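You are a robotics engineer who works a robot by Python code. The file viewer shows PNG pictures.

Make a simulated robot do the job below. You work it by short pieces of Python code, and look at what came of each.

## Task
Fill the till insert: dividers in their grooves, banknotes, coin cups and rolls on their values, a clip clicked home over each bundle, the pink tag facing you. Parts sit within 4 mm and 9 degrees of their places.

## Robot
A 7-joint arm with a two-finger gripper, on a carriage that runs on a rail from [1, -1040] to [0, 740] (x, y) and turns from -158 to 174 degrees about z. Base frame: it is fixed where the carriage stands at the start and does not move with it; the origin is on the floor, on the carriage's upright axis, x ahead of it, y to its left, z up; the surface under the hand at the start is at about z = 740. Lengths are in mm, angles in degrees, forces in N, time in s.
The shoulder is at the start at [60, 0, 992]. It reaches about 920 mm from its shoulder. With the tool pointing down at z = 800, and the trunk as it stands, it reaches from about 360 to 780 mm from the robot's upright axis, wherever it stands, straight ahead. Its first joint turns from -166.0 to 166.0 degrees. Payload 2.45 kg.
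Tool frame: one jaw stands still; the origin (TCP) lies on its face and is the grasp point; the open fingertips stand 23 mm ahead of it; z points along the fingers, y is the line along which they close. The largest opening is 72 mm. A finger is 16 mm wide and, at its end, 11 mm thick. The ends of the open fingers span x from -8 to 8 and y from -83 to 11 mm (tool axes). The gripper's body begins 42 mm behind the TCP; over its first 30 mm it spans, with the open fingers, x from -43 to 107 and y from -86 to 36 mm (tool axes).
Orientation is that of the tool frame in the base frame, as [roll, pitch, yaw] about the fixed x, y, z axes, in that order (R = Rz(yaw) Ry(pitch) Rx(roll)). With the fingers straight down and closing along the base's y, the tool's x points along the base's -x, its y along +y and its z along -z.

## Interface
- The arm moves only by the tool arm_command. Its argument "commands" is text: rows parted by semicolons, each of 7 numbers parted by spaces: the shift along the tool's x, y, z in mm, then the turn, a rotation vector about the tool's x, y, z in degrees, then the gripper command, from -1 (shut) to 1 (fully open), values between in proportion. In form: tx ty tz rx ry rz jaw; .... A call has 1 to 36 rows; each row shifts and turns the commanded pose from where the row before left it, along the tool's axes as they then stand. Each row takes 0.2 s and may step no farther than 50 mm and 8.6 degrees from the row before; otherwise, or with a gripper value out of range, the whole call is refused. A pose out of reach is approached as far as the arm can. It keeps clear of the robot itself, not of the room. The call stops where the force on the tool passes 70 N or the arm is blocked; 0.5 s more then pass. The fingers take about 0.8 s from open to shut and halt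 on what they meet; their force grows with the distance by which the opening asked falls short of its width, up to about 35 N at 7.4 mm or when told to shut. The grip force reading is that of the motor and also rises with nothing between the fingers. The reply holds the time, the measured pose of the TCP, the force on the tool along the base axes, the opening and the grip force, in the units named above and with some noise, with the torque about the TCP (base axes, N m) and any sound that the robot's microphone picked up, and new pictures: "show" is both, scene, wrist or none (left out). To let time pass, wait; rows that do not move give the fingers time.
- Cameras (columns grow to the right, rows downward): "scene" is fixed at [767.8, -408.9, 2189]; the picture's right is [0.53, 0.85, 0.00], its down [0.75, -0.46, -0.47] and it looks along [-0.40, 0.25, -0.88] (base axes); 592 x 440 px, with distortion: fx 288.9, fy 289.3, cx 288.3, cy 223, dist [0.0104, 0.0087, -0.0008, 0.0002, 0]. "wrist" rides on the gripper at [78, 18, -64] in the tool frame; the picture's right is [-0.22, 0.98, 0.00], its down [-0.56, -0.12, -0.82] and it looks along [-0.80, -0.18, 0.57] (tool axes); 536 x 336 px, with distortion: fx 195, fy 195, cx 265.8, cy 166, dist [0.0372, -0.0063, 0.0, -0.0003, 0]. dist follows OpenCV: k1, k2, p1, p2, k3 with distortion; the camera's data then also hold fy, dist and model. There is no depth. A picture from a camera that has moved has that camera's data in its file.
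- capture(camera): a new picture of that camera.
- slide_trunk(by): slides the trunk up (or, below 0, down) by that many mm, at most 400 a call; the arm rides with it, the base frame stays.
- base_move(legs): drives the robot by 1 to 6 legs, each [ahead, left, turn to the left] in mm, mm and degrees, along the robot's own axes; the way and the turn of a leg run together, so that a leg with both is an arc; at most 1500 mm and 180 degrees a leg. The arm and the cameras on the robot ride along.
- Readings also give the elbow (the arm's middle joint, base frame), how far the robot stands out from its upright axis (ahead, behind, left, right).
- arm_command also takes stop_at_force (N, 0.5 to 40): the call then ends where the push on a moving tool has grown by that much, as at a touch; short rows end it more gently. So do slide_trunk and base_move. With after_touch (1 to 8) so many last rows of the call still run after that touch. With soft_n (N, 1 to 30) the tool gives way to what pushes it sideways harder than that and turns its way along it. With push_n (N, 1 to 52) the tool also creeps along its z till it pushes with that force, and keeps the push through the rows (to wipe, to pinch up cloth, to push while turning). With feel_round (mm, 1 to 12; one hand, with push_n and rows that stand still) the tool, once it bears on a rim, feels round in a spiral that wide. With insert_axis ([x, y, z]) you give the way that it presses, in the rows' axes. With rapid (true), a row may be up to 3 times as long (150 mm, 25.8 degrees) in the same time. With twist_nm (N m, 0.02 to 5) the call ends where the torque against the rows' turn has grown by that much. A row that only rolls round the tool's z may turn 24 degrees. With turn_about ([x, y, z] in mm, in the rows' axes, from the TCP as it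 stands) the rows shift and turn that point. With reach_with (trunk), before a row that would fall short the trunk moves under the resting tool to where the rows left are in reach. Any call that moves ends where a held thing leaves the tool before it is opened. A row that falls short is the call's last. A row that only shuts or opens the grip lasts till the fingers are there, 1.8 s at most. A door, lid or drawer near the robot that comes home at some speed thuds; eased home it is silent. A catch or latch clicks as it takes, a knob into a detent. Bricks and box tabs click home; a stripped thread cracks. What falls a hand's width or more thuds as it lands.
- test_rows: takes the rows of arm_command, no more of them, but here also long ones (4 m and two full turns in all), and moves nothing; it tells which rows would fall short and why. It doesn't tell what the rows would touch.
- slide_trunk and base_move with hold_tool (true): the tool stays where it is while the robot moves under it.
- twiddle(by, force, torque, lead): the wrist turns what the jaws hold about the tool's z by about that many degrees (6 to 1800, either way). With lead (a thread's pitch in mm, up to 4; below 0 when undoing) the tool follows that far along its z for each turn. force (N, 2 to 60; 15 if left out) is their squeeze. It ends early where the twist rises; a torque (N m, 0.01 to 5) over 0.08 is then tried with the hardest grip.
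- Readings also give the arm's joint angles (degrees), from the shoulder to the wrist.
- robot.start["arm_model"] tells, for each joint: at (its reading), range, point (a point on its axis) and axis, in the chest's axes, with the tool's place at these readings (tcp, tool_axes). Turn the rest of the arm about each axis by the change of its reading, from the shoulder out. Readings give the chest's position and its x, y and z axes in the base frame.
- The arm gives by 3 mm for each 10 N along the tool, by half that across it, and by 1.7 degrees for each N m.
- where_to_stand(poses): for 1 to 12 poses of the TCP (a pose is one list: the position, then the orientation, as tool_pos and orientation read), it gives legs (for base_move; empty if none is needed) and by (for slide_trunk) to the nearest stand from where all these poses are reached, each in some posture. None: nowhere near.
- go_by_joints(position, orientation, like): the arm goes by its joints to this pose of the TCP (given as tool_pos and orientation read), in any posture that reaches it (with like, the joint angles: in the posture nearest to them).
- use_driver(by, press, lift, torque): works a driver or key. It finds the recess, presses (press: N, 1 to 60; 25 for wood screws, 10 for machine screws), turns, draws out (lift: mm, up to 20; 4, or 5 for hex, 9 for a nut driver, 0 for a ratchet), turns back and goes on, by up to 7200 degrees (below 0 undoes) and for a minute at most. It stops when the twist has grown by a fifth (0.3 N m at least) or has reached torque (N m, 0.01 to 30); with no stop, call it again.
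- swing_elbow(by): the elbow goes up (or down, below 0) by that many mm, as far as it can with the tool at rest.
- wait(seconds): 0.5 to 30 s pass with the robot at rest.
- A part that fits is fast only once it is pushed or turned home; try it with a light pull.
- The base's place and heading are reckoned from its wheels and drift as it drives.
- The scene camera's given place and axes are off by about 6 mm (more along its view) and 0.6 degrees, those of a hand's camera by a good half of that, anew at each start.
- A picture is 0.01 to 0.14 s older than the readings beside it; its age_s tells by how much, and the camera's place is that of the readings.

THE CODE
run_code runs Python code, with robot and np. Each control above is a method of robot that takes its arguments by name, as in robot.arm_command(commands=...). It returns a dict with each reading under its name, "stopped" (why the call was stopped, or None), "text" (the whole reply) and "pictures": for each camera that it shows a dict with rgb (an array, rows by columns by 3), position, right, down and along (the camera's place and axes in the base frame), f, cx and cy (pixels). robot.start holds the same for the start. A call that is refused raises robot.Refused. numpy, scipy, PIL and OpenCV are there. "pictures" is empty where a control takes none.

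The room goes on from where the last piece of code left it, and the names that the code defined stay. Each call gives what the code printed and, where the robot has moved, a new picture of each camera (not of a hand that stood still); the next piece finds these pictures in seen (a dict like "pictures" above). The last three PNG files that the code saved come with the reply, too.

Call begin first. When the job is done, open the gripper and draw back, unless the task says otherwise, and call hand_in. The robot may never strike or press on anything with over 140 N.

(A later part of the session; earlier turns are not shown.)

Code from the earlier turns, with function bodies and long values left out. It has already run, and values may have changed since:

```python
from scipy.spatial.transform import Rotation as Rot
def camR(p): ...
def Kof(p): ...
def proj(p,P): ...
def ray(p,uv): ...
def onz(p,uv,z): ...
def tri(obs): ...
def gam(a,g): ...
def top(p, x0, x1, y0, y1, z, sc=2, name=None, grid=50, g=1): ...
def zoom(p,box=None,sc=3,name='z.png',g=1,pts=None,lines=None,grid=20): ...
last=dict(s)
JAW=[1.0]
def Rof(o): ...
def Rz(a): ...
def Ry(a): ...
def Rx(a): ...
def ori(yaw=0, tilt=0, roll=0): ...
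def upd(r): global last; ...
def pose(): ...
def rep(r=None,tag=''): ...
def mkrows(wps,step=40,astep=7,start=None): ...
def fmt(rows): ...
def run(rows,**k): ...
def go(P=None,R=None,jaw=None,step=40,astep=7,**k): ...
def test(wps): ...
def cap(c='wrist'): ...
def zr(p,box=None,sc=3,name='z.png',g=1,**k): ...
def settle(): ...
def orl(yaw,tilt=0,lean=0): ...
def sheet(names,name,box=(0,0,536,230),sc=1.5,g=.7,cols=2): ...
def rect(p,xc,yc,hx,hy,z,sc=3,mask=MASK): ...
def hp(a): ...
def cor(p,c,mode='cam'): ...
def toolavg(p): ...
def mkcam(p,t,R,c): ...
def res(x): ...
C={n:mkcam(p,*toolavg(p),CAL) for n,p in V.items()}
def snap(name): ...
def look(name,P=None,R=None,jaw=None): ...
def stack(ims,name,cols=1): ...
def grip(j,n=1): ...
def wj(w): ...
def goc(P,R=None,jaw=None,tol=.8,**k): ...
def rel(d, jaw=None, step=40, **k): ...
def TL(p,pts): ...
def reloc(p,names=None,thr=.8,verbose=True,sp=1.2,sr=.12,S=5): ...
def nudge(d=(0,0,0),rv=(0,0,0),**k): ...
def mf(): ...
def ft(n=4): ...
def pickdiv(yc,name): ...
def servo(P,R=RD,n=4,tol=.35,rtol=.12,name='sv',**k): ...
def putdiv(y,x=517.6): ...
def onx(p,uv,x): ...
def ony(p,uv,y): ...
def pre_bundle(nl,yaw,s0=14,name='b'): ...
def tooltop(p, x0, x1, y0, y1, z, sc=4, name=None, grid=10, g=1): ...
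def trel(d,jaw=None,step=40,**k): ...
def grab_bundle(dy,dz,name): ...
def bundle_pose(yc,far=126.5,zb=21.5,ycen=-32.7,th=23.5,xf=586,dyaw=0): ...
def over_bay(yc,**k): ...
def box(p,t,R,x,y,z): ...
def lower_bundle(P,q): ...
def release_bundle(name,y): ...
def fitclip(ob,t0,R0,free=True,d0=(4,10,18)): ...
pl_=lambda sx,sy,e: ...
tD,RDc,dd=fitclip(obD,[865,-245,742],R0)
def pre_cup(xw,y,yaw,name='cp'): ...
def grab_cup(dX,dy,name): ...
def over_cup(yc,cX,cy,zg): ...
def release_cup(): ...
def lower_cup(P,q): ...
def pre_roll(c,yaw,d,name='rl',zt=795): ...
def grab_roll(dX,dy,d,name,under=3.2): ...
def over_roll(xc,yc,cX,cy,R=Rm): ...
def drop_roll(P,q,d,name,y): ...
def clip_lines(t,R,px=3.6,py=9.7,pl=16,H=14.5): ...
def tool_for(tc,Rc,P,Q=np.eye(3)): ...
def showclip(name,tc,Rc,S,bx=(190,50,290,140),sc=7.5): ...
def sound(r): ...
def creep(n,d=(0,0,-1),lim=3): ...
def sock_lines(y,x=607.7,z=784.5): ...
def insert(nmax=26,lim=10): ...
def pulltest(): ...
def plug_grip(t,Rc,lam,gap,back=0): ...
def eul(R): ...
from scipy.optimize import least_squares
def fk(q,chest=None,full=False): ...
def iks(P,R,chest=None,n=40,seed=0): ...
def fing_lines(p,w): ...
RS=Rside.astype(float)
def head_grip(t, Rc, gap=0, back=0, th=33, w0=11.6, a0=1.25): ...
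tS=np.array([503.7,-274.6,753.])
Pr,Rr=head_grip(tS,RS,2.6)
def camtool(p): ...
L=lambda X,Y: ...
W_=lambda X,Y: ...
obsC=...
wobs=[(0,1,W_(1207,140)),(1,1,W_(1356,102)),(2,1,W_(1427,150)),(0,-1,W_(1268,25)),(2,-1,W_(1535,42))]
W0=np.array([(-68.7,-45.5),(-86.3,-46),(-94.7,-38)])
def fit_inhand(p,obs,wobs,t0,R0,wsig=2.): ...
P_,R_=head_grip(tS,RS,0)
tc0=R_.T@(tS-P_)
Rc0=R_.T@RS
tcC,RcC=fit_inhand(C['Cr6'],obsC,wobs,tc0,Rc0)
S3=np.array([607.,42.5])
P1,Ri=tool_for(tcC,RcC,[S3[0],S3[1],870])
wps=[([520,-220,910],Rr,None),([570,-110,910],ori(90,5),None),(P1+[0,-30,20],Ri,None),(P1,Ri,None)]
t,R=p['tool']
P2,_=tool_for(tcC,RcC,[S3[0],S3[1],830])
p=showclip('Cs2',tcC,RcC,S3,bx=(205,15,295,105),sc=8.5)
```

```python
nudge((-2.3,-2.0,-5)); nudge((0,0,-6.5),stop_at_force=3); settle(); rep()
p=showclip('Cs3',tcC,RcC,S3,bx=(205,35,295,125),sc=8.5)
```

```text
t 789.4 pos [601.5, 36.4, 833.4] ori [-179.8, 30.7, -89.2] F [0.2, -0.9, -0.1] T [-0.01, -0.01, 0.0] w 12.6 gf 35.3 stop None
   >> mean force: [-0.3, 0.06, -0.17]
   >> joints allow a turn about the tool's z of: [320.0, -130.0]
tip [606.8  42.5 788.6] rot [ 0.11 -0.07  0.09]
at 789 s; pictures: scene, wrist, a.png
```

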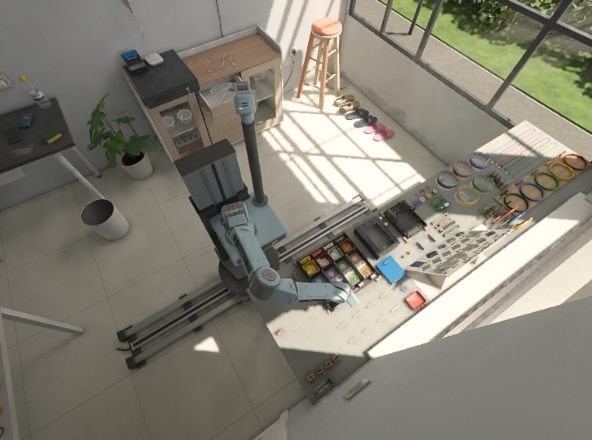

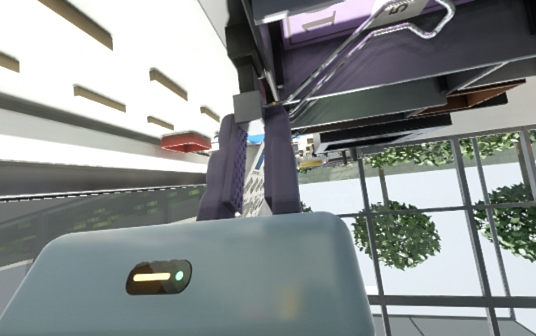

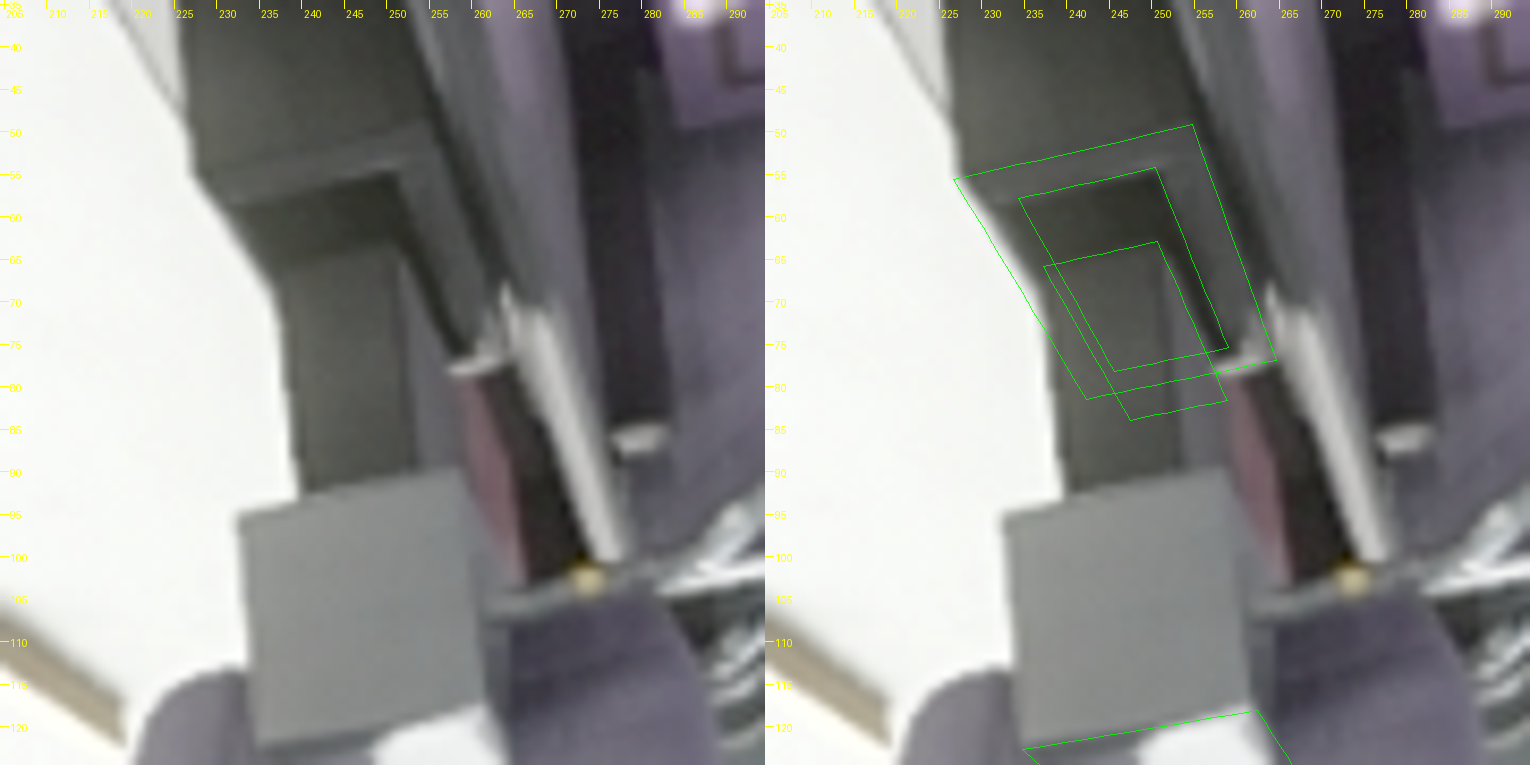

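```python
F=creep(12,(0,0,-1),lim=2.5)
p=showclip('Cs4',tcC,RcC,S3,bx=(205,45,295,135),sc=8.5)
```

```text
[601.8, 36.4, 832.7] [-0.   0.2 -0. ] [0.03, 0.02, -0.02] []
[601.5, 36.0, 832.5] [0.3 1.  4.1] [0.13, -0.04, 0.0] []
tip [606.4  41.6 788. ] rot [ 0.31 -0.27  0.11]
at 791 s; pictures: scene, wrist, a.png
```

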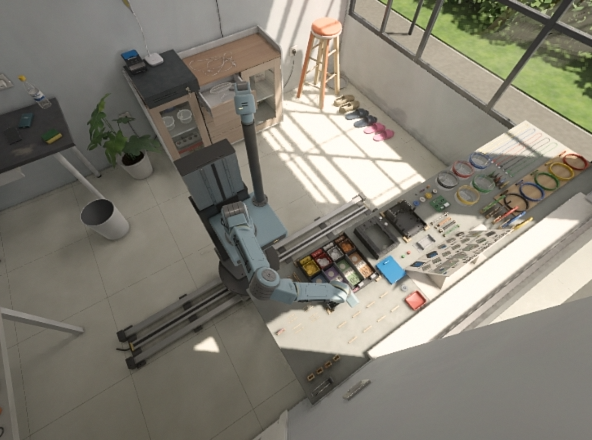

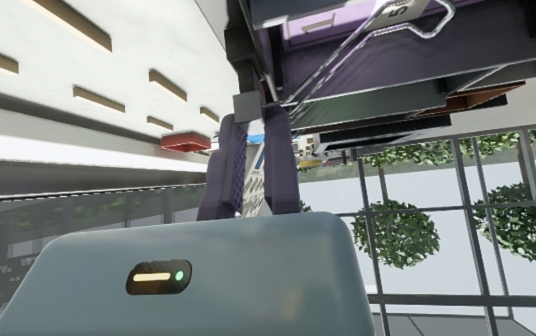

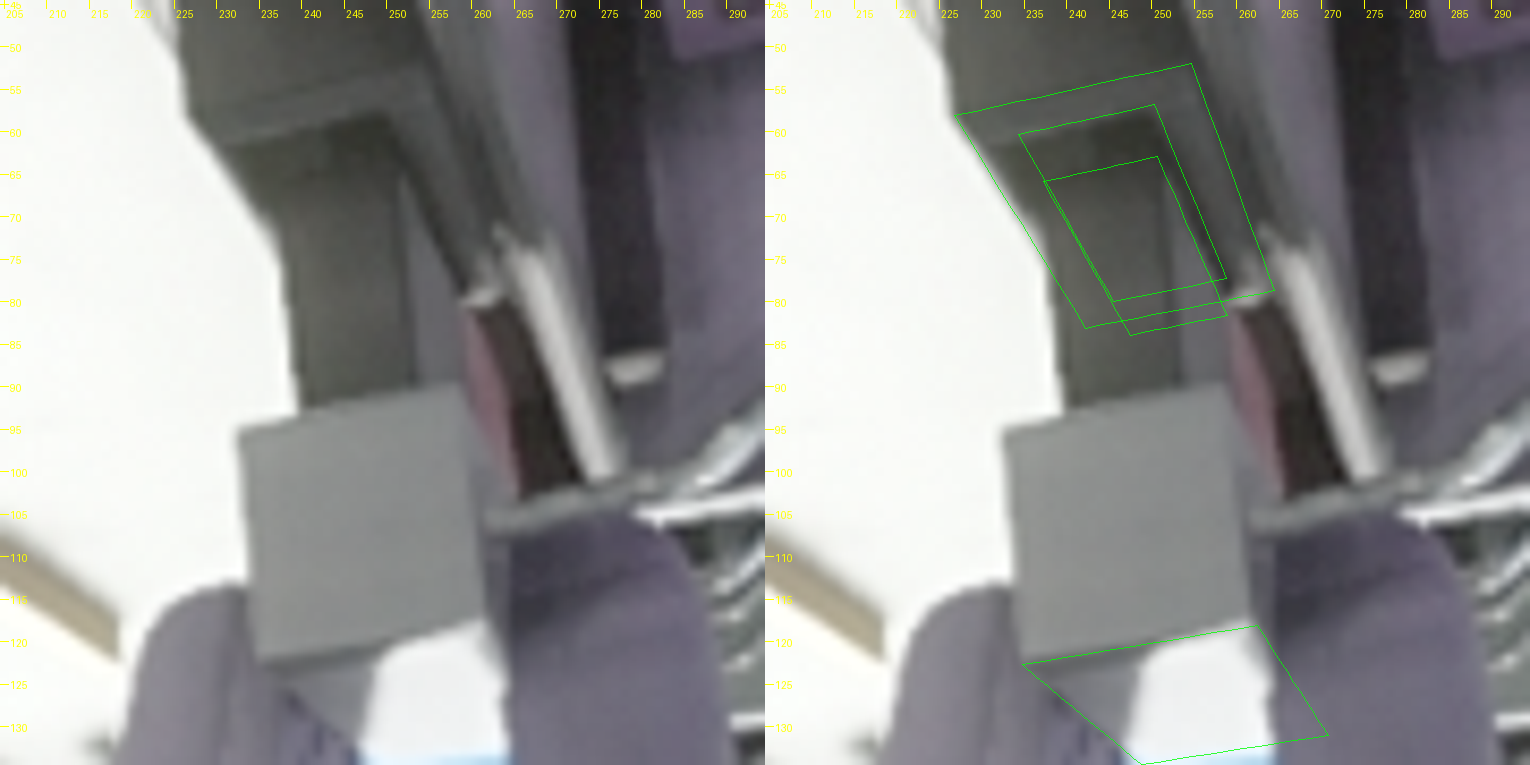

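```python
p=C['Cs4']
for uv in (L(153,100),L(280,71),L(355,245)):
    print(onz(p,uv,784.5),onz(p,uv,785.5))
nudge((0,0,2.5)); settle(); rep()
nudge((-.3,-3.6,0)); settle(); rep()
F=creep(7,(0,0,-1),lim=2.5)
p=showclip('Cs5',tcC,RcC,S3,bx=(205,45,295,135),sc=8.5)
```

```text
[611.73018209  36.86741082 784.5       ] [611.30482976  35.32190576 785.5       ]
[603.72194686  36.70381144 784.5       ] [603.42111072  35.16085011 785.5       ]
[603.77096654  57.99521153 784.5       ] [603.46936822  56.12120049 785.5       ]
 t 792.2 pos [600.5, 36.6, 833.2] ori [-179.8, 30.6, -89.2] F [-0.3, -0.8, -1.1] T [0.0, -0.01, 0.0] w 12.6 gf 34.7 stop None
   >> mean force: [0.21, -0.26, 0.31]
   >> joints allow a turn about the tool's z of: [320.0, -130.0]
 t 793.2 pos [600.3, 33.3, 833.5] ori [-179.8, 30.6, -89.2] F [0.3, 0.3, 0.4] T [-0.02, 0.0, -0.03] w 12.6 gf 34.9 stop None
   >> mean force: [0.29, -0.18, -0.11]
   >> joints allow a turn about the tool's z of: [320.0, -130.0]
[600.8, 32.4, 831.4] [ 0.1  0.1 -0.2] [0.03, 0.0, -0.02] []
[601.3, 33.1, 831.7] [0.2 0.1 0.8] [0.04, 0.0, 0.03] []
[601.0, 33.0, 831.5] [0.8 2.4 2.4] [0.12, -0.06, 0.02] []
tip [606.3  38.6 786.5] rot [ 0.32 -0.24  0.15]
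at 796 s; pictures: scene, wrist, a.png
```

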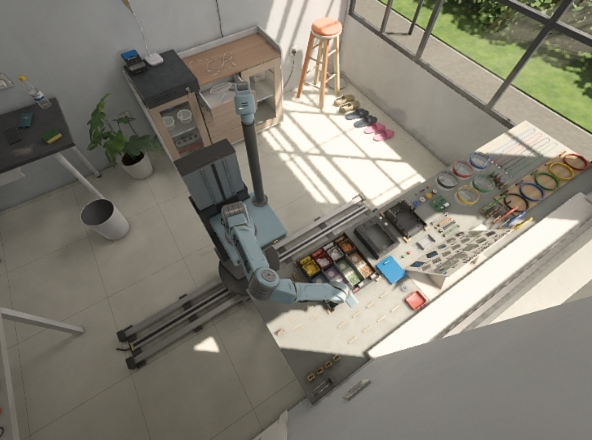

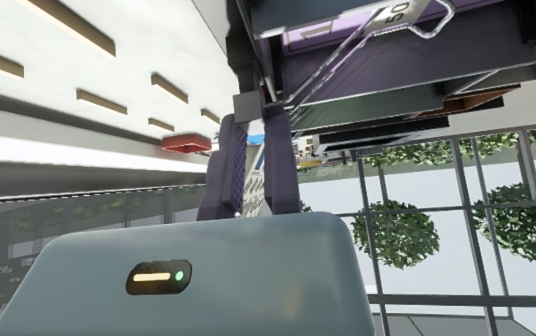

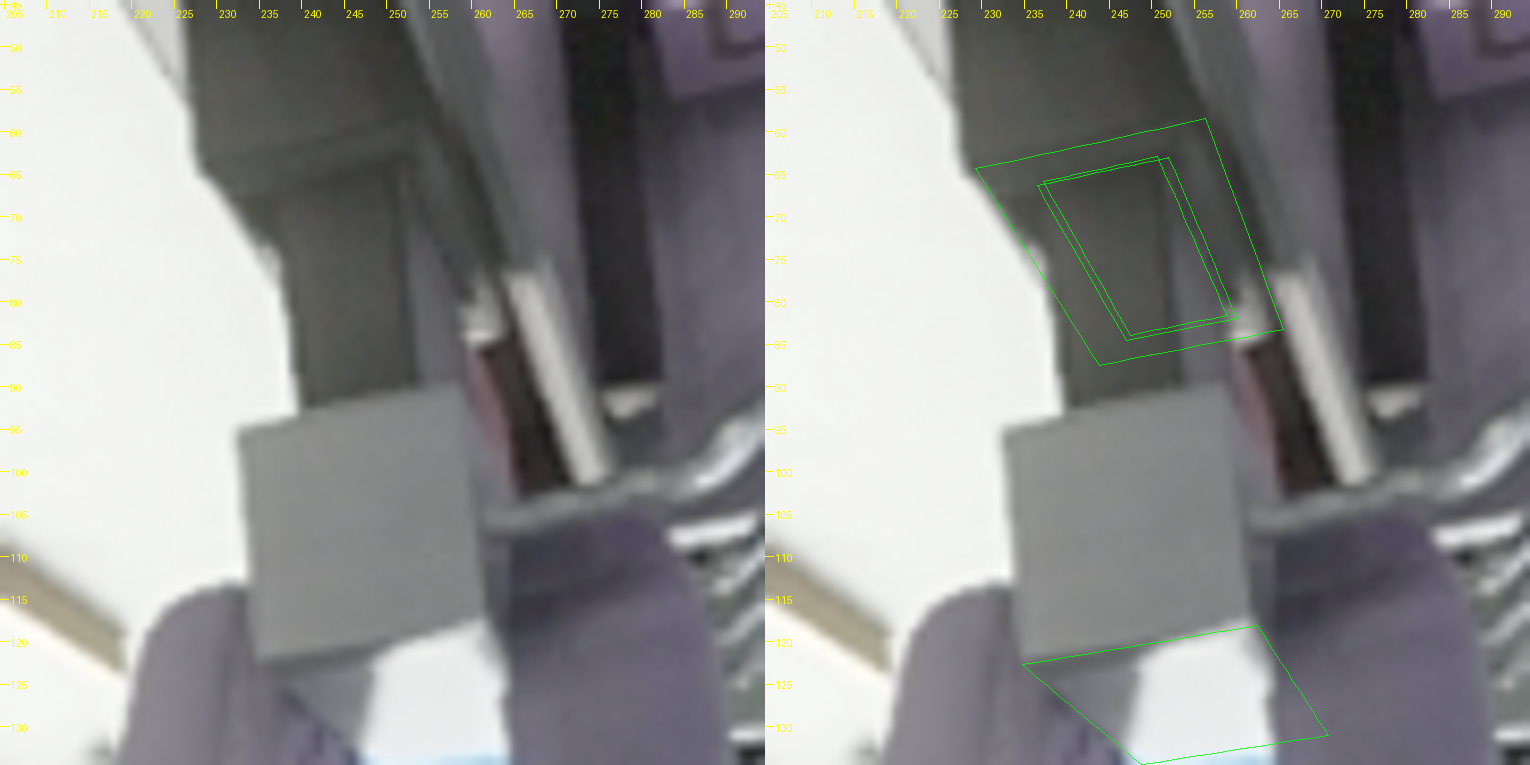

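```python
nudge((.7,1.0,0))
for k in range(4):
    F=creep(4,(0,0,-1),lim=2.5)
    if np.linalg.norm(F)>2.5:
        if np.linalg.norm(F[:2])>1.2: nudge(np.r_[F[:2]/np.linalg.norm(F[:2])*.7,0])
        else: break
    if last['tool_pos'][2]<825: break
p=showclip('Cs6',tcC,RcC,S3,bx=(205,45,295,135),sc=8.5)
```

```text
[601.9, 32.0, 828.3] [0.2 1.2 0.2] [0.02, 0.0, 0.02] []
[601.9, 32.1, 828.5] [-0.  -0.4 -0.4] [-0.01, -0.03, -0.01] []
[600.2, 33.3, 827.4] [ 0.3  0.2 -0.3] [-0.03, -0.04, 0.02] []
[600.7, 33.8, 823.0] [ 0.2  0.2 -0. ] [-0.02, -0.01, -0.01] []
tip [606.4  39.3 779.1] rot [ 0.03 -0.07  0.16]
at 800 s; pictures: scene, wrist, a.png
```

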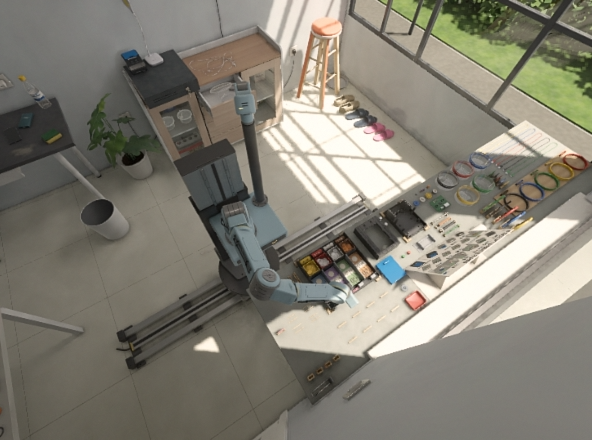

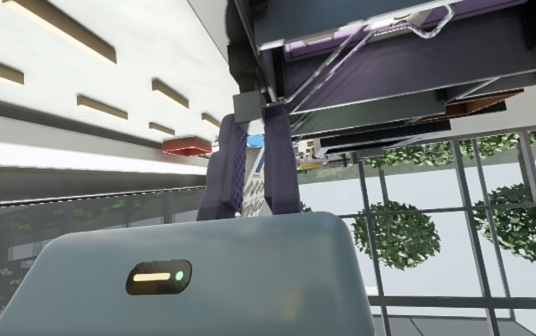

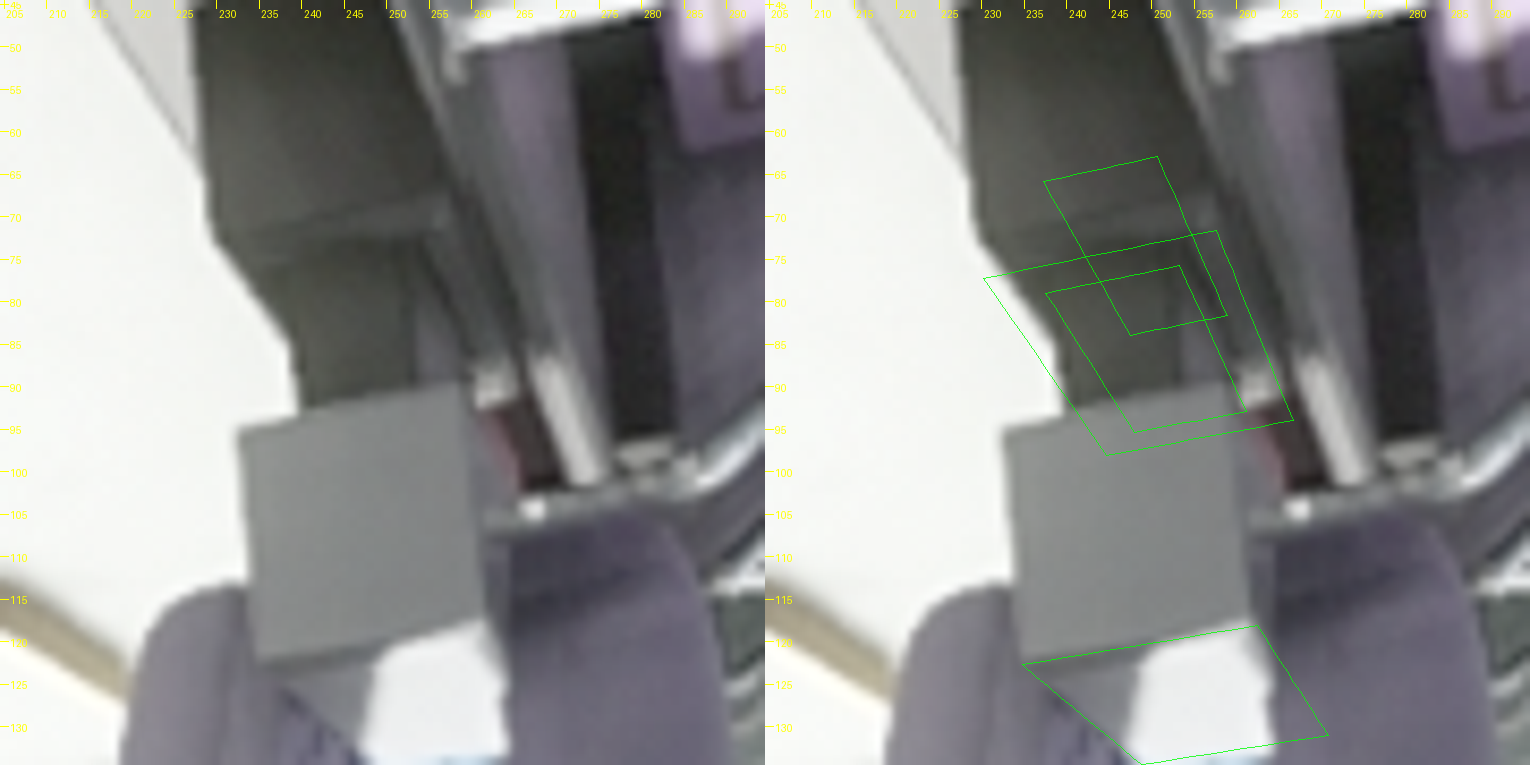

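```python
def insert2(nmax=16,lim=11):
    for i in range(nmax):
        p,R=pose(); r=run([list(R.T@np.array([0,0,-1.]))+[0,0,0,JAW[0]]]+[[0,0,0,0,0,0,JAW[0]]]*3)
        F=np.array(r.get('mean force',r['contact_force'])); s_=sound(r); print(r['tool_pos'],np.round(F,1),r['ft_torque'],r['gripper_width'],s_)
        if s_ or F[2]>lim: return s_
        if F[2]<2.5 and np.linalg.norm(F[:2])>2: nudge(np.r_[F[:2]*.3,0])
s_=insert2()
p=showclip('Cs7',tcC,RcC,S3,bx=(205,55,295,145),sc=8.5)
```

```text
[599.9, 32.9, 824.2] [-0.4 -0.2 -0.2] [0.0, 0.02, 0.01] 12.6 []
[602.0, 33.9, 823.4] [-0.1  0.1 -0.2] [0.02, 0.01, 0.0] 12.6 []
[601.2, 33.3, 822.5] [ 0.  -0.2 -0.2] [-0.01, 0.02, 0.0] 12.6 []
[602.4, 33.7, 821.5] [ 0.4  0.6 -0.2] [-0.01, 0.03, 0.0] 12.6 []
[602.4, 33.7, 821.6] [ 0.1 -0.2 -0.2] [0.01, -0.02, -0.02] 12.6 []
[600.8, 34.1, 820.3] [ 0.1  0.2 -0.2] [0.01, -0.03, -0.03] 12.6 []
[601.1, 33.3, 818.8] [ 0.2  0.2 -0.3] [-0.03, -0.04, -0.03] 12.6 []
[600.6, 33.9, 817.9] [ 0.3 -0.  -0.2] [-0.01, -0.01, -0.02] 12.6 []
[602.3, 33.0, 815.4] [0.2 0.1 0.2] [0.0, 0.02, 0.0] 12.6 []
[602.2, 32.9, 815.3] [0.2 0.1 2.5] [0.02, 0.0, -0.02] 12.6 []
[602.5, 33.5, 815.4] [0.8 1.4 5.5] [-0.33, 0.02, -0.04] 12.6 ['heard: snap']
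tip [607.3  39.2 771.4] rot [-0.35 -0.16  0.05]
at 810 s; pictures: scene, wrist, a.png
```

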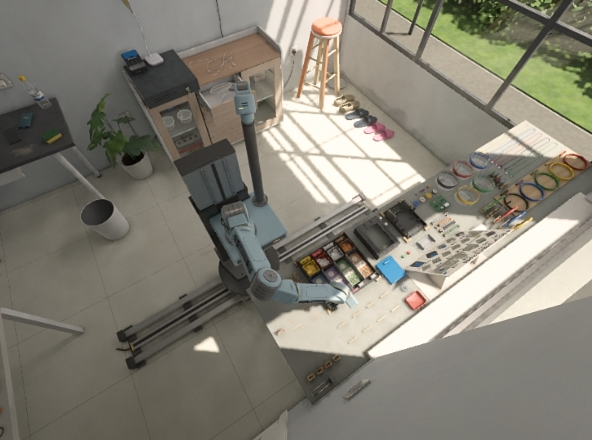

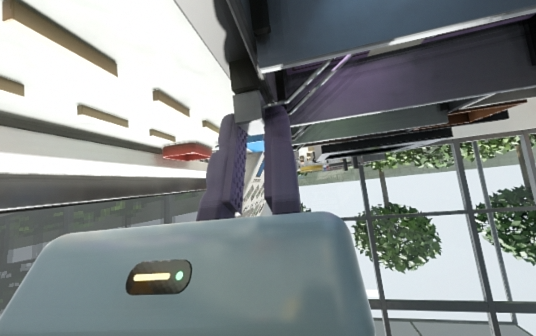

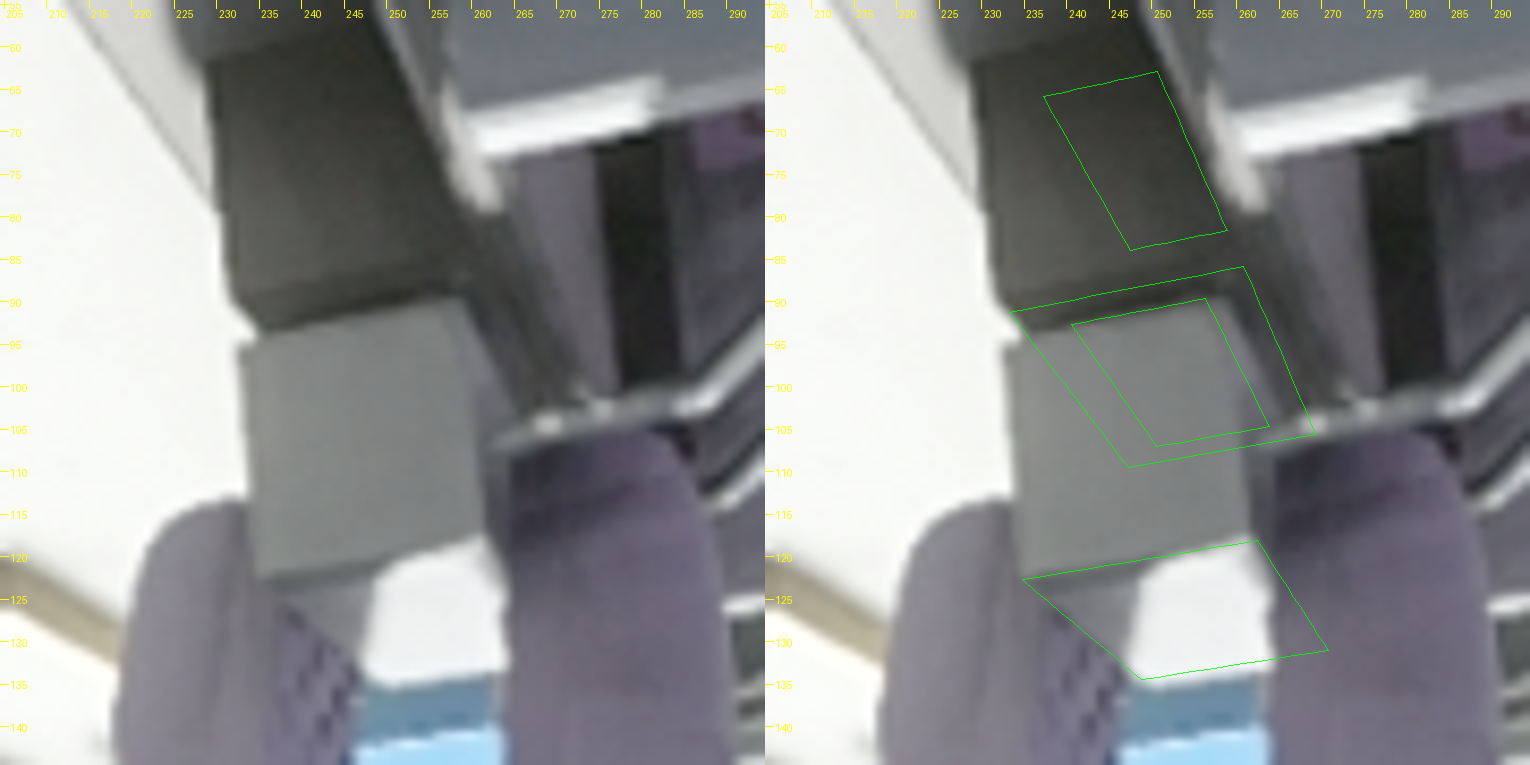

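```python
pulltest(); settle(); rep()
```

```text
[602.5, 33.5, 815.4] [-0.2  1.2  2.7] [-0.26, -0.03, 0.05] []
[602.5, 33.5, 815.4] [-0.1  0.8 -1.8] [-0.37, -0.06, 0.04] []
[602.6, 33.5, 815.4] [-0.5 -0.5 -5.6] [-0.18, -0.03, 0.01] []
rise 0.0
 t 813.3 pos [602.5, 33.5, 815.4] ori [-179.9, 30.4, -89.3] F [-1.3, 0.1, -1.3] T [-0.19, 0.03, -0.03] w 12.6 gf 34.6 stop None
   >> mean force: [-0.44, -0.59, -1.07]
   >> joints allow a turn about the tool's z of: [320.0, -130.0]
at 813 s; pictures: scene, wrist
```

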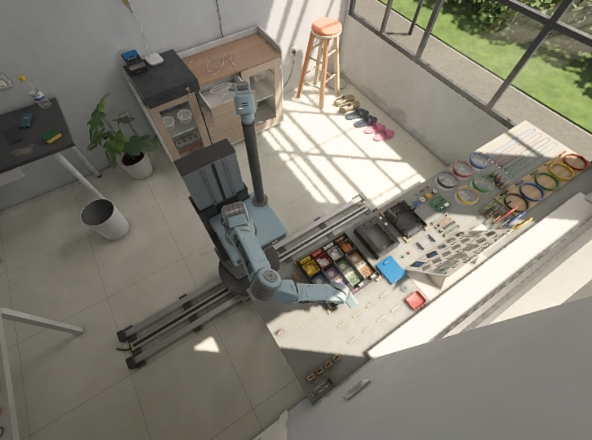

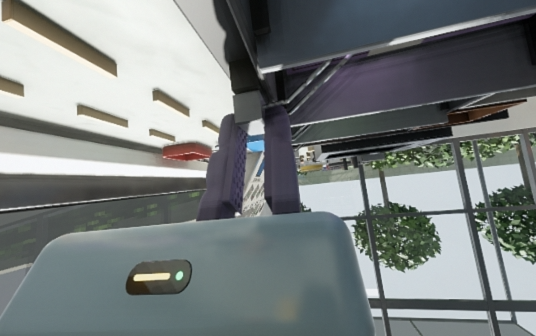

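```python
for w in (10,15,20): grip(wj(w),2)
settle(); rep()
trel((0,2.2,0),stop_at_force=3); rep()
trel((0,0,-25),step=4,stop_at_force=3); rep()
rel((0,0,80),step=20); 
p=look('Cs8',[560,20,930],ori(90,35))
zoom(p,None,2.5,'a.png',g=.7);
```

```text
t 816.2 pos [602.1, 33.4, 815.3] ori [180.0, 30.6, -89.3] F [-1.9, 0.4, 1.7] T [0.01, 0.06, 0.0] w 19.5 gf 0.1 stop None
   >> mean force: [-2.28, 0.77, 0.55]
   >> joints allow a turn about the tool's z of: [320.0, -130.0]
 t 816.8 pos [599.2, 34.0, 817.0] ori [180.0, 30.6, -89.3] F [0.9, 0.3, 0.3] T [-0.01, 0.01, 0.01] w 19.5 gf 0.0 stop None
   >> joints allow a turn about the tool's z of: [320.0, -130.0]
 t 818.6 pos [598.6, 20.3, 838.5] ori [-179.9, 30.6, -89.3] F [0.2, 0.6, 0.2] T [0.03, -0.02, 0.02] w 19.5 gf 0.1 stop None
   >> joints allow a turn about the tool's z of: [320.0, -120.0]
Cs8 t 822.7 pos [562.2, 19.1, 929.8] ori [179.7, -35.0, -90.0] F [0.1, 0.6, -0.1] T [0.0, 0.02, 0.02] w 19.5 gf 0.1 stop None
   >> mean force: [-0.15, -0.07, -0.16]
   >> joints allow a turn about the tool's z of: [240.0, -110.0]
at 823 s; pictures: scene, wrist, a.png
```

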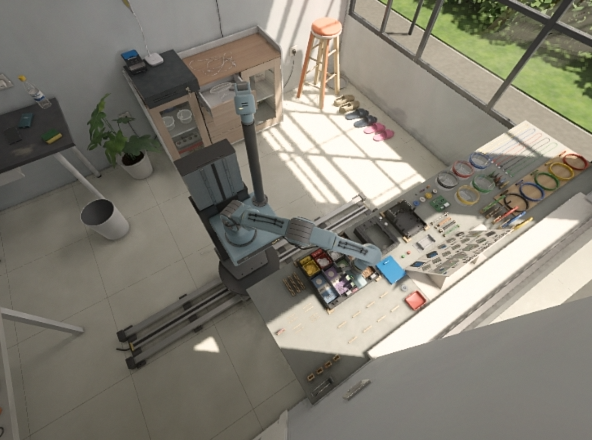

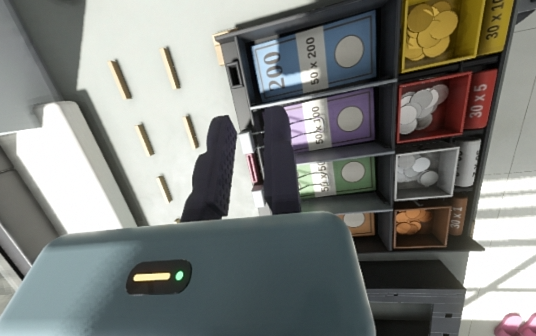

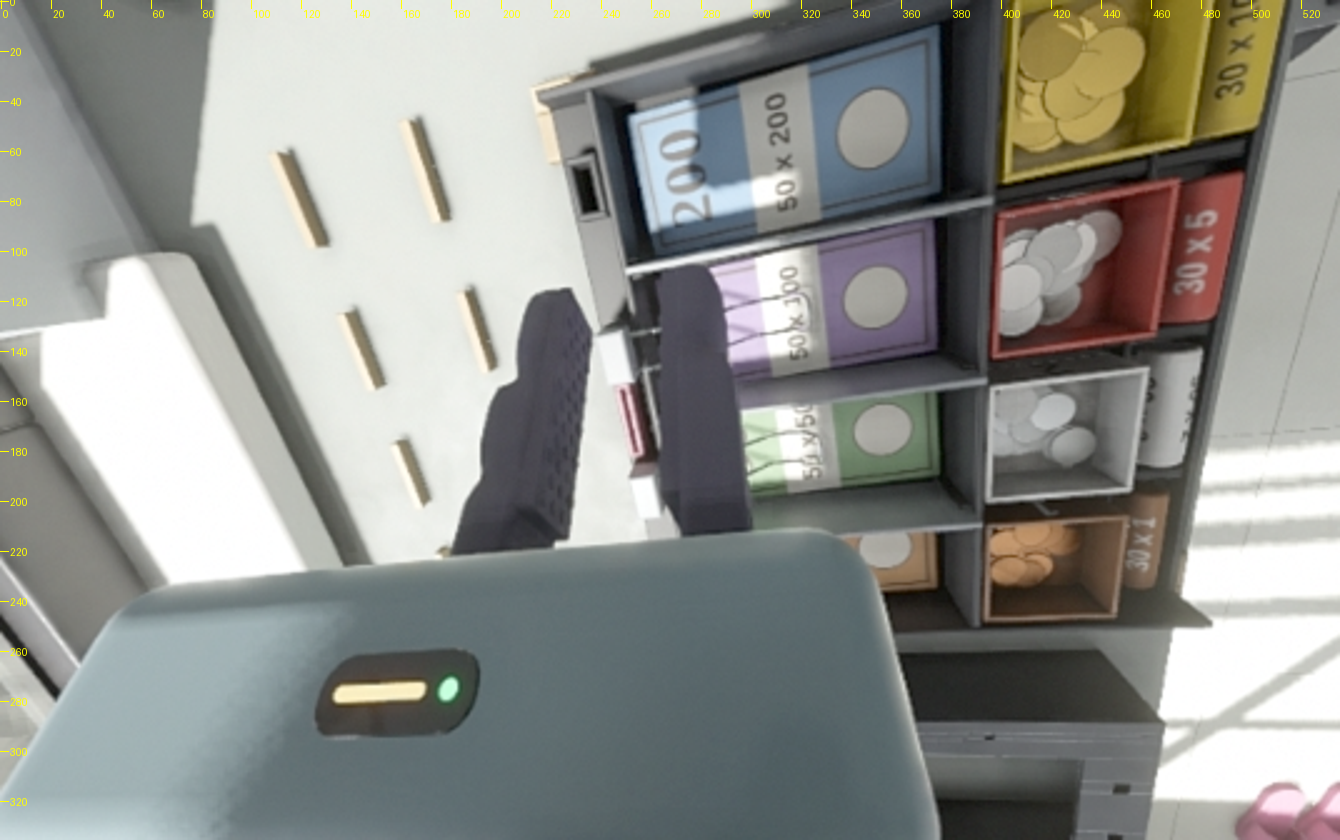

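```python
print(tD,RDc)
RDg=ori(0,-25)
wps=[([620,-150,930],ori(40,0),wj(22)),([760,-243,890],RDg,wj(22)),([825,-243,835],RDg,wj(22))]
print(test(wps+[([852,-243,778],RDg,None)]))
run(mkrows(wps[:2],30,7)); rep(); print(last['joint angles'])
go(wps[2][0],RDg,step=12,stop_at_force=4); settle(); p=snap('D1'); rep(); print(last['joint angles'])
stack([zoom(p,(130,0,330,140),3.8,None,g=.7,grid=10),zoom(p,(130,0,330,140),3.8,None,g=.7,grid=10,lines=clip_lines(tD,RDc))],'a.png',2)
```

```text
[ 860.7332611  -246.16957342  739.67681299] [[-0.01742137  0.99979793  0.01002938]
 [ 0.94261282  0.01307813  0.33363159]
 [ 0.33343301  0.01526614 -0.94265019]]
every row is in reach
 t 826.7 pos [760.2, -240.8, 892.2] ori [179.9, 25.2, -180.0] F [-0.8, -0.3, -0.6] T [0.01, -0.02, 0.02] w 21.4 gf 0.0 stop None
   >> joints allow a turn about the tool's z of: [230.0, -200.0]
[15.5, 57.0, 30.5, 76.1, -57.5, 37.7, 23.7]
 t 831.1 pos [825.4, -243.7, 834.8] ori [179.9, 25.2, -179.8] F [-0.1, 0.0, 0.1] T [-0.02, 0.01, 0.03] w 21.4 gf 0.0 stop None
   >> mean force: [-0.08, 0.47, 0.56]
   >> joints allow a turn about the tool's z of: [220.0, -180.0]
[11.5, 71.6, 31.3, 52.9, -56.1, 45.2, 11.1]
at 831 s; pictures: scene, wrist, a.png
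```

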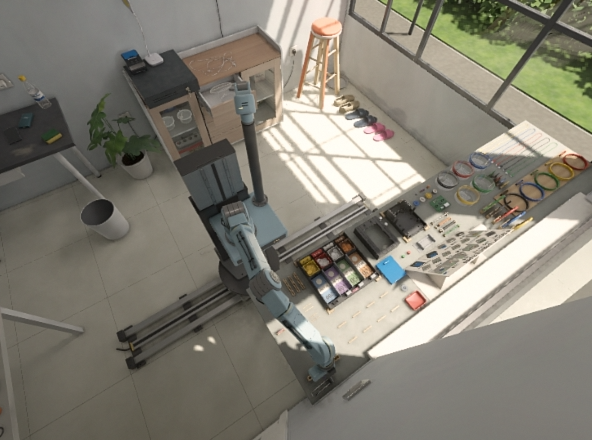

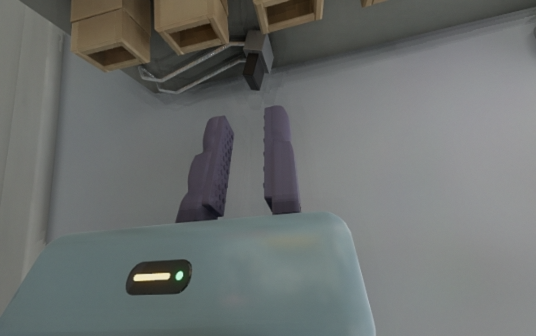

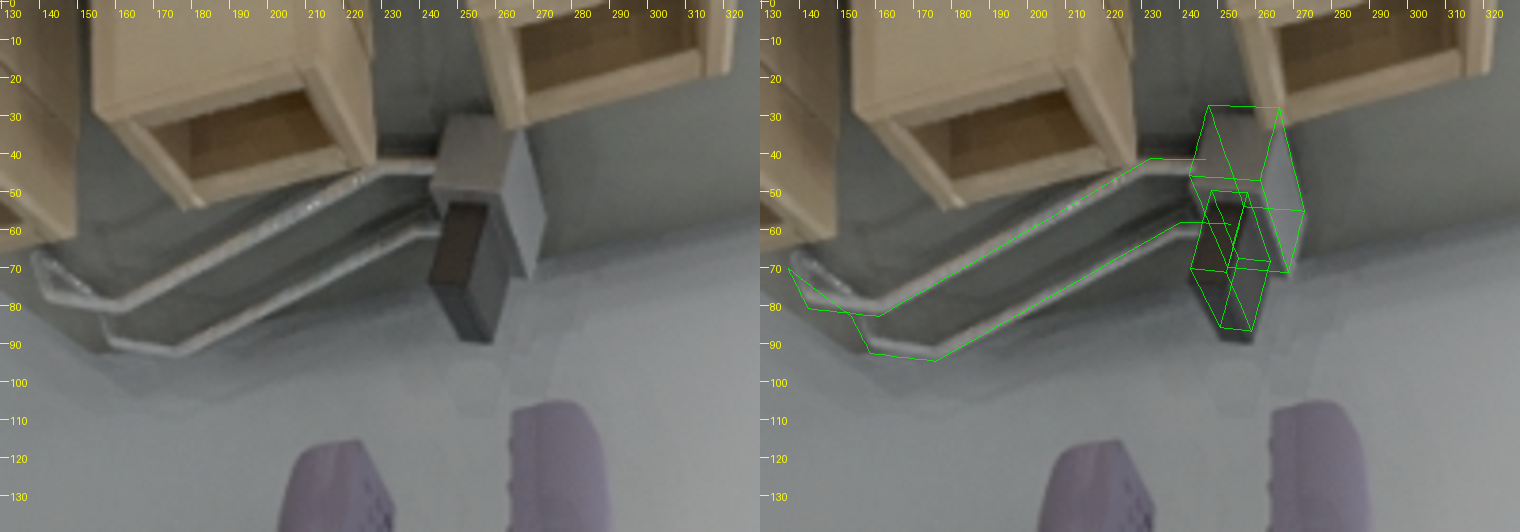

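```python
go([846,-243,803],RDg,step=8,stop_at_force=3); settle(); p=snap('D2'); rep(); print(last['joint angles'])
ims=[snap('tmp')['rgb'].astype(float) for _ in range(4)]
p['rgb']=np.mean(ims,0).astype(np.uint8)
stack([zoom(p,(215,45,295,135),9,None,g=.6,grid=5),zoom(p,(90,40,290,140),4,None,g=.7,grid=10)],'a.png',2)
```

```text
t 833.5 pos [845.6, -244.1, 804.0] ori [-179.6, 24.9, -179.6] F [-0.5, -0.3, 0.2] T [0.01, 0.01, 0.0] w 21.4 gf 0.0 stop None
   >> mean force: [0.01, -0.21, 0.2]
   >> joints allow a turn about the tool's z of: [180.0, -180.0]
[8.9, 78.8, 31.6, 40.9, -55.4, 49.5, 4.7]
at 834 s; pictures: scene, wrist, a.png
```

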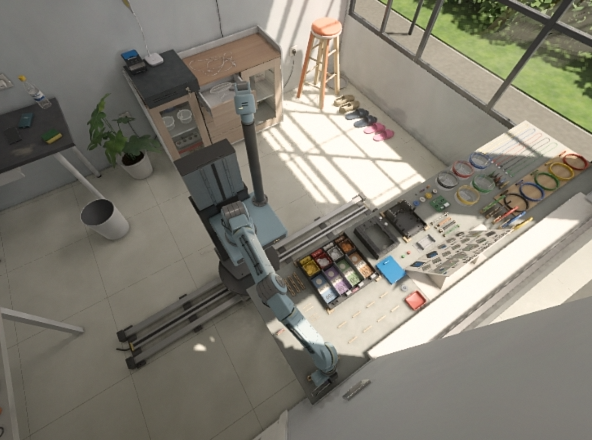

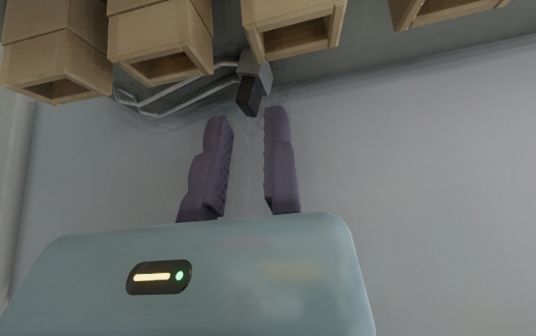

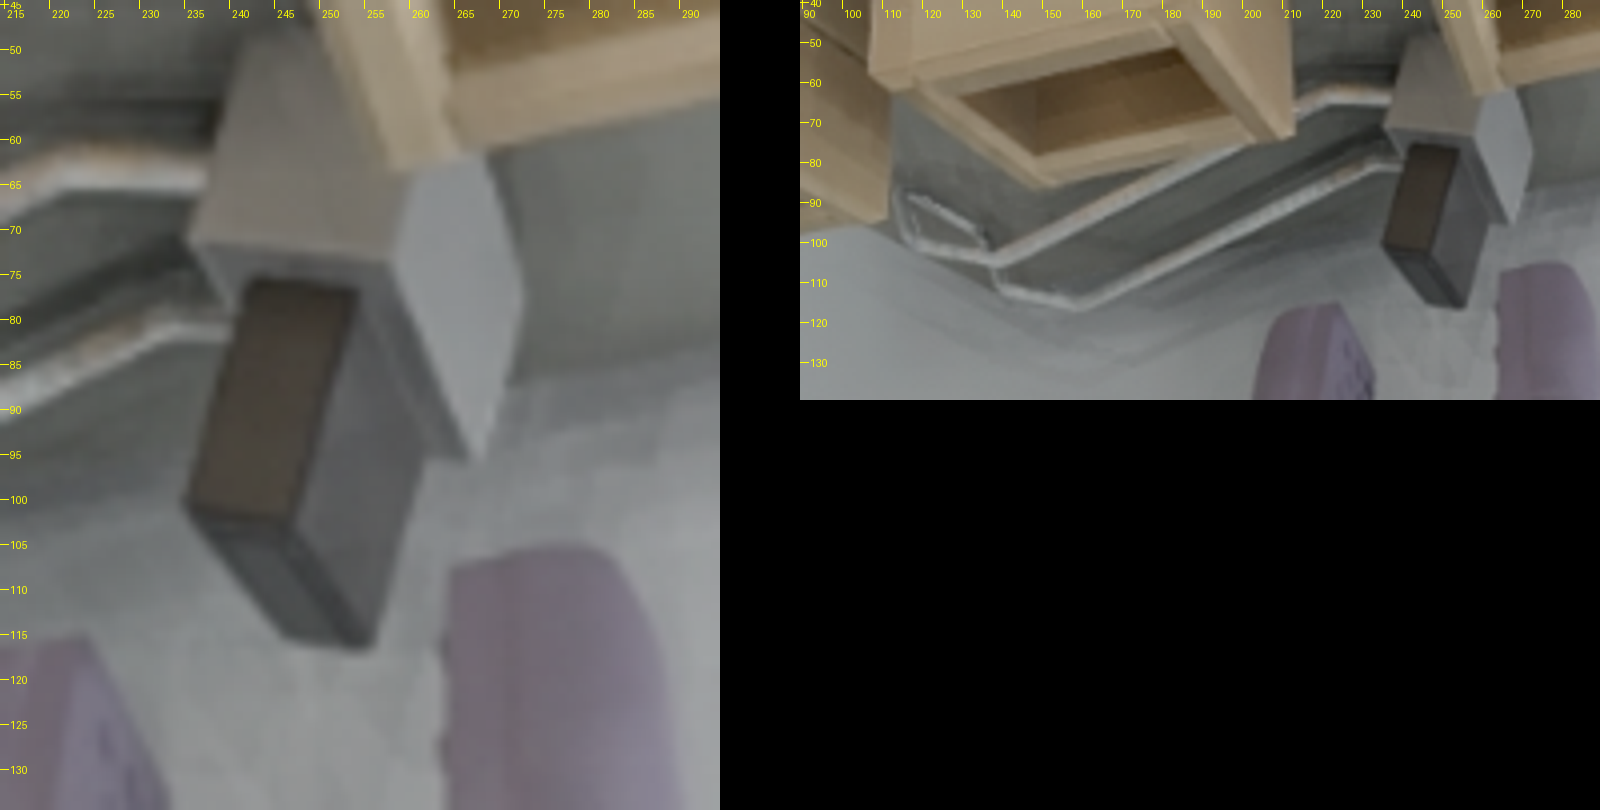

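```python
A=lambda X,Y:(215+X/9-.5,45+Y/9-.5); B=lambda X,Y:(130+X/3.8-.5,Y/3.8-.5)
# codes: kind(h head,p plug), sx, sy, level(0 top,1 head bottom,2 plug end)
oD=[('D2','h',-1,-1,1,A(186,238)),('D2','h',1,-1,1,A(392,256)),('D2','h',-1,-1,0,A(245,28)),('D2','h',1,1,0,A(523,295)),('D2','h',1,1,1,A(480,462)),
('D2','p',-1,-1,1,A(247,279)),('D2','p',1,-1,1,A(360,289)),('D2','p',-1,-1,2,A(182,505)),('D2','p',1,-1,2,A(293,520)),('D2','p',1,1,2,A(374,650)),('D2','p',-1,1,2,A(280,638)),
('D1','h',-1,-1,1,B(430,186)),('D1','h',1,-1,1,B(502,191)),('D1','h',-1,-1,0,B(447,115)),('D1','h',1,1,0,B(546,210)),('D1','h',1,1,1,B(532,280)),('D1','p',-1,-1,2,B(429,282)),('D1','p',1,1,2,B(493,343))]
d0=np.array([7,13,14.5,3.6,9.7,30.5])
def f(x):
    R=Rot.from_rotvec(np.radians(x[3:6])).as_matrix()@RDc; t=tD+x[:3]; d=d0+x[6:12]; r=[]
    for c,k,sx,sy,l,uv in oD:
        P=np.array([sx*(d[0] if k=='h' else d[3]),sy*(d[1] if k=='h' else d[4]),-[0,d[2],d[5]][l]])
        r.append((proj(C[c],t+R@P+(x[12:15] if c=='D1' else 0))-np.array(uv))/.5)
    g=[((t+R@np.array([-d[0],s*d[1],0]))[2]-740)/.4 for s in (1,-1)]
    return np.r_[np.ravel(r),g,x[6:12]/np.array([.3,.3,1,.4,.4,1.5]),x[12:15]/.7]
s=least_squares(f,np.zeros(15)); x=s.x; print(np.round(x,2)); print(np.round(s.fun,1))
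tD2=tD+x[:3]; RD2=Rot.from_rotvec(np.radians(x[3:6])).as_matrix()@RDc; print(tD2,RD2,d0+x[6:12])
for P in ([-7,0,0],[7,0,-14.5],[-3.6,0,-30.5],[3.6,0,-30.5],[3.6,0,-14.5]): print(P,tD2+RD2@np.array(P,float))
```

```text
[-1.79 -0.45  2.63 -0.22  0.44  0.77  0.06 -0.32  0.18  0.23 -0.06  0.65  0.21  0.72  0.1 ]
[ 0.   0.3 -0.   0.8 -0.4  0.4  0.4 -1.3 -0.2  1.3  0.3 -1.2 -0.6 -1.   0.5  0.9  0.1  1.   0.4 -0.3  0.2 -0.9 -0.6  0.1 -0.4 -0.3  0.5 -1.1  0.1  2.7 -0.9 -0.5 -0.  -0.3  0.7 -0.4  0.2 -0.3  0.2
 -1.1  0.2  0.6 -0.2  0.4  0.3  1.   0.1]
[ 858.94271497 -246.61825159  742.30914395] [[-0.02756017  0.99961872 -0.00168982]
 [ 0.94358029  0.02657314  0.33007592]
 [ 0.32999497  0.00750247 -0.94395288]] [ 7.06096155 12.67787689 14.67501217  3.83204823  9.63967142 31.14578883]
[-7, 0, 0] [ 859.13563619 -253.22331359  739.99917915]
[7, 0, -14.5] [ 858.77429615 -244.79929042  758.30642545]
[-3.6, 0, -30.5] [ 859.09347112 -260.08245617  769.91172476]
[3.6, 0, -30.5] [ 858.89503786 -253.28867811  772.28768856]
[3.6, 0, -14.5] [ 858.86800074 -248.0074634   757.18444254]
at 834 s; pictures: none, as the robot has not moved
```

```python
a=np.radians(1.6)
RU=np.array([[-np.sin(a),np.cos(a),0],[np.cos(a),np.sin(a),0],[0,0,-1]]).T; tU=np.array([858.9,-246.2,740.])
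PD,RDg=plug_grip(tU,RU,28,.3,0); PD=PD+[0,0,3.2]; print(PD,eul(RDg))
print(test([(PD+[0,0,18],RDg,None),(PD,RDg,None)]))
go(PD+[0,0,16],RDg,jaw=wj(22),step=5,stop_at_force=3); settle(); rep()
go(PD,RDg,step=4,stop_at_force=2.5); settle(); p=snap('D3'); rep(); print(last['joint angles'])
bx4=(190,55,300,160)
stack([zoom(p,bx4,6.5,None,g=.6,grid=5),zoom(p,bx4,6.5,None,g=.6,grid=5,lines=clip_lines(tD2,RD2))],'a.png',2)
t,R=p['tool']; print('err',PD-t)
```

```text
[ 850.51604002 -243.23293709  783.46356714] [np.float64(-180.0), np.float64(28.000000000000014), np.float64(-178.4)]
every row is in reach
 t 834.8 pos [851.2, -241.9, 799.1] ori [179.5, 27.7, -178.6] F [0.2, -0.2, 0.1] T [-0.01, 0.0, -0.04] w 21.4 gf 0.0 stop None
   >> mean force: [0.04, 0.04, -0.14]
   >> joints allow a turn about the tool's z of: [210.0, -180.0]
 t 836.6 pos [850.0, -244.4, 782.9] ori [179.8, 28.1, -179.0] F [-0.6, -1.2, 0.8] T [0.0, 0.0, 0.02] w 21.4 gf 0.0 stop None
   >> mean force: [0.04, 0.03, -0.01]
   >> joints allow a turn about the tool's z of: [210.0, -180.0]
[10.2, 80.4, 33.5, 42.8, -58.6, 42.9, 9.1]
err [0.80829081 2.38118336 1.58078393]
at 837 s; pictures: scene, wrist, a.png
```

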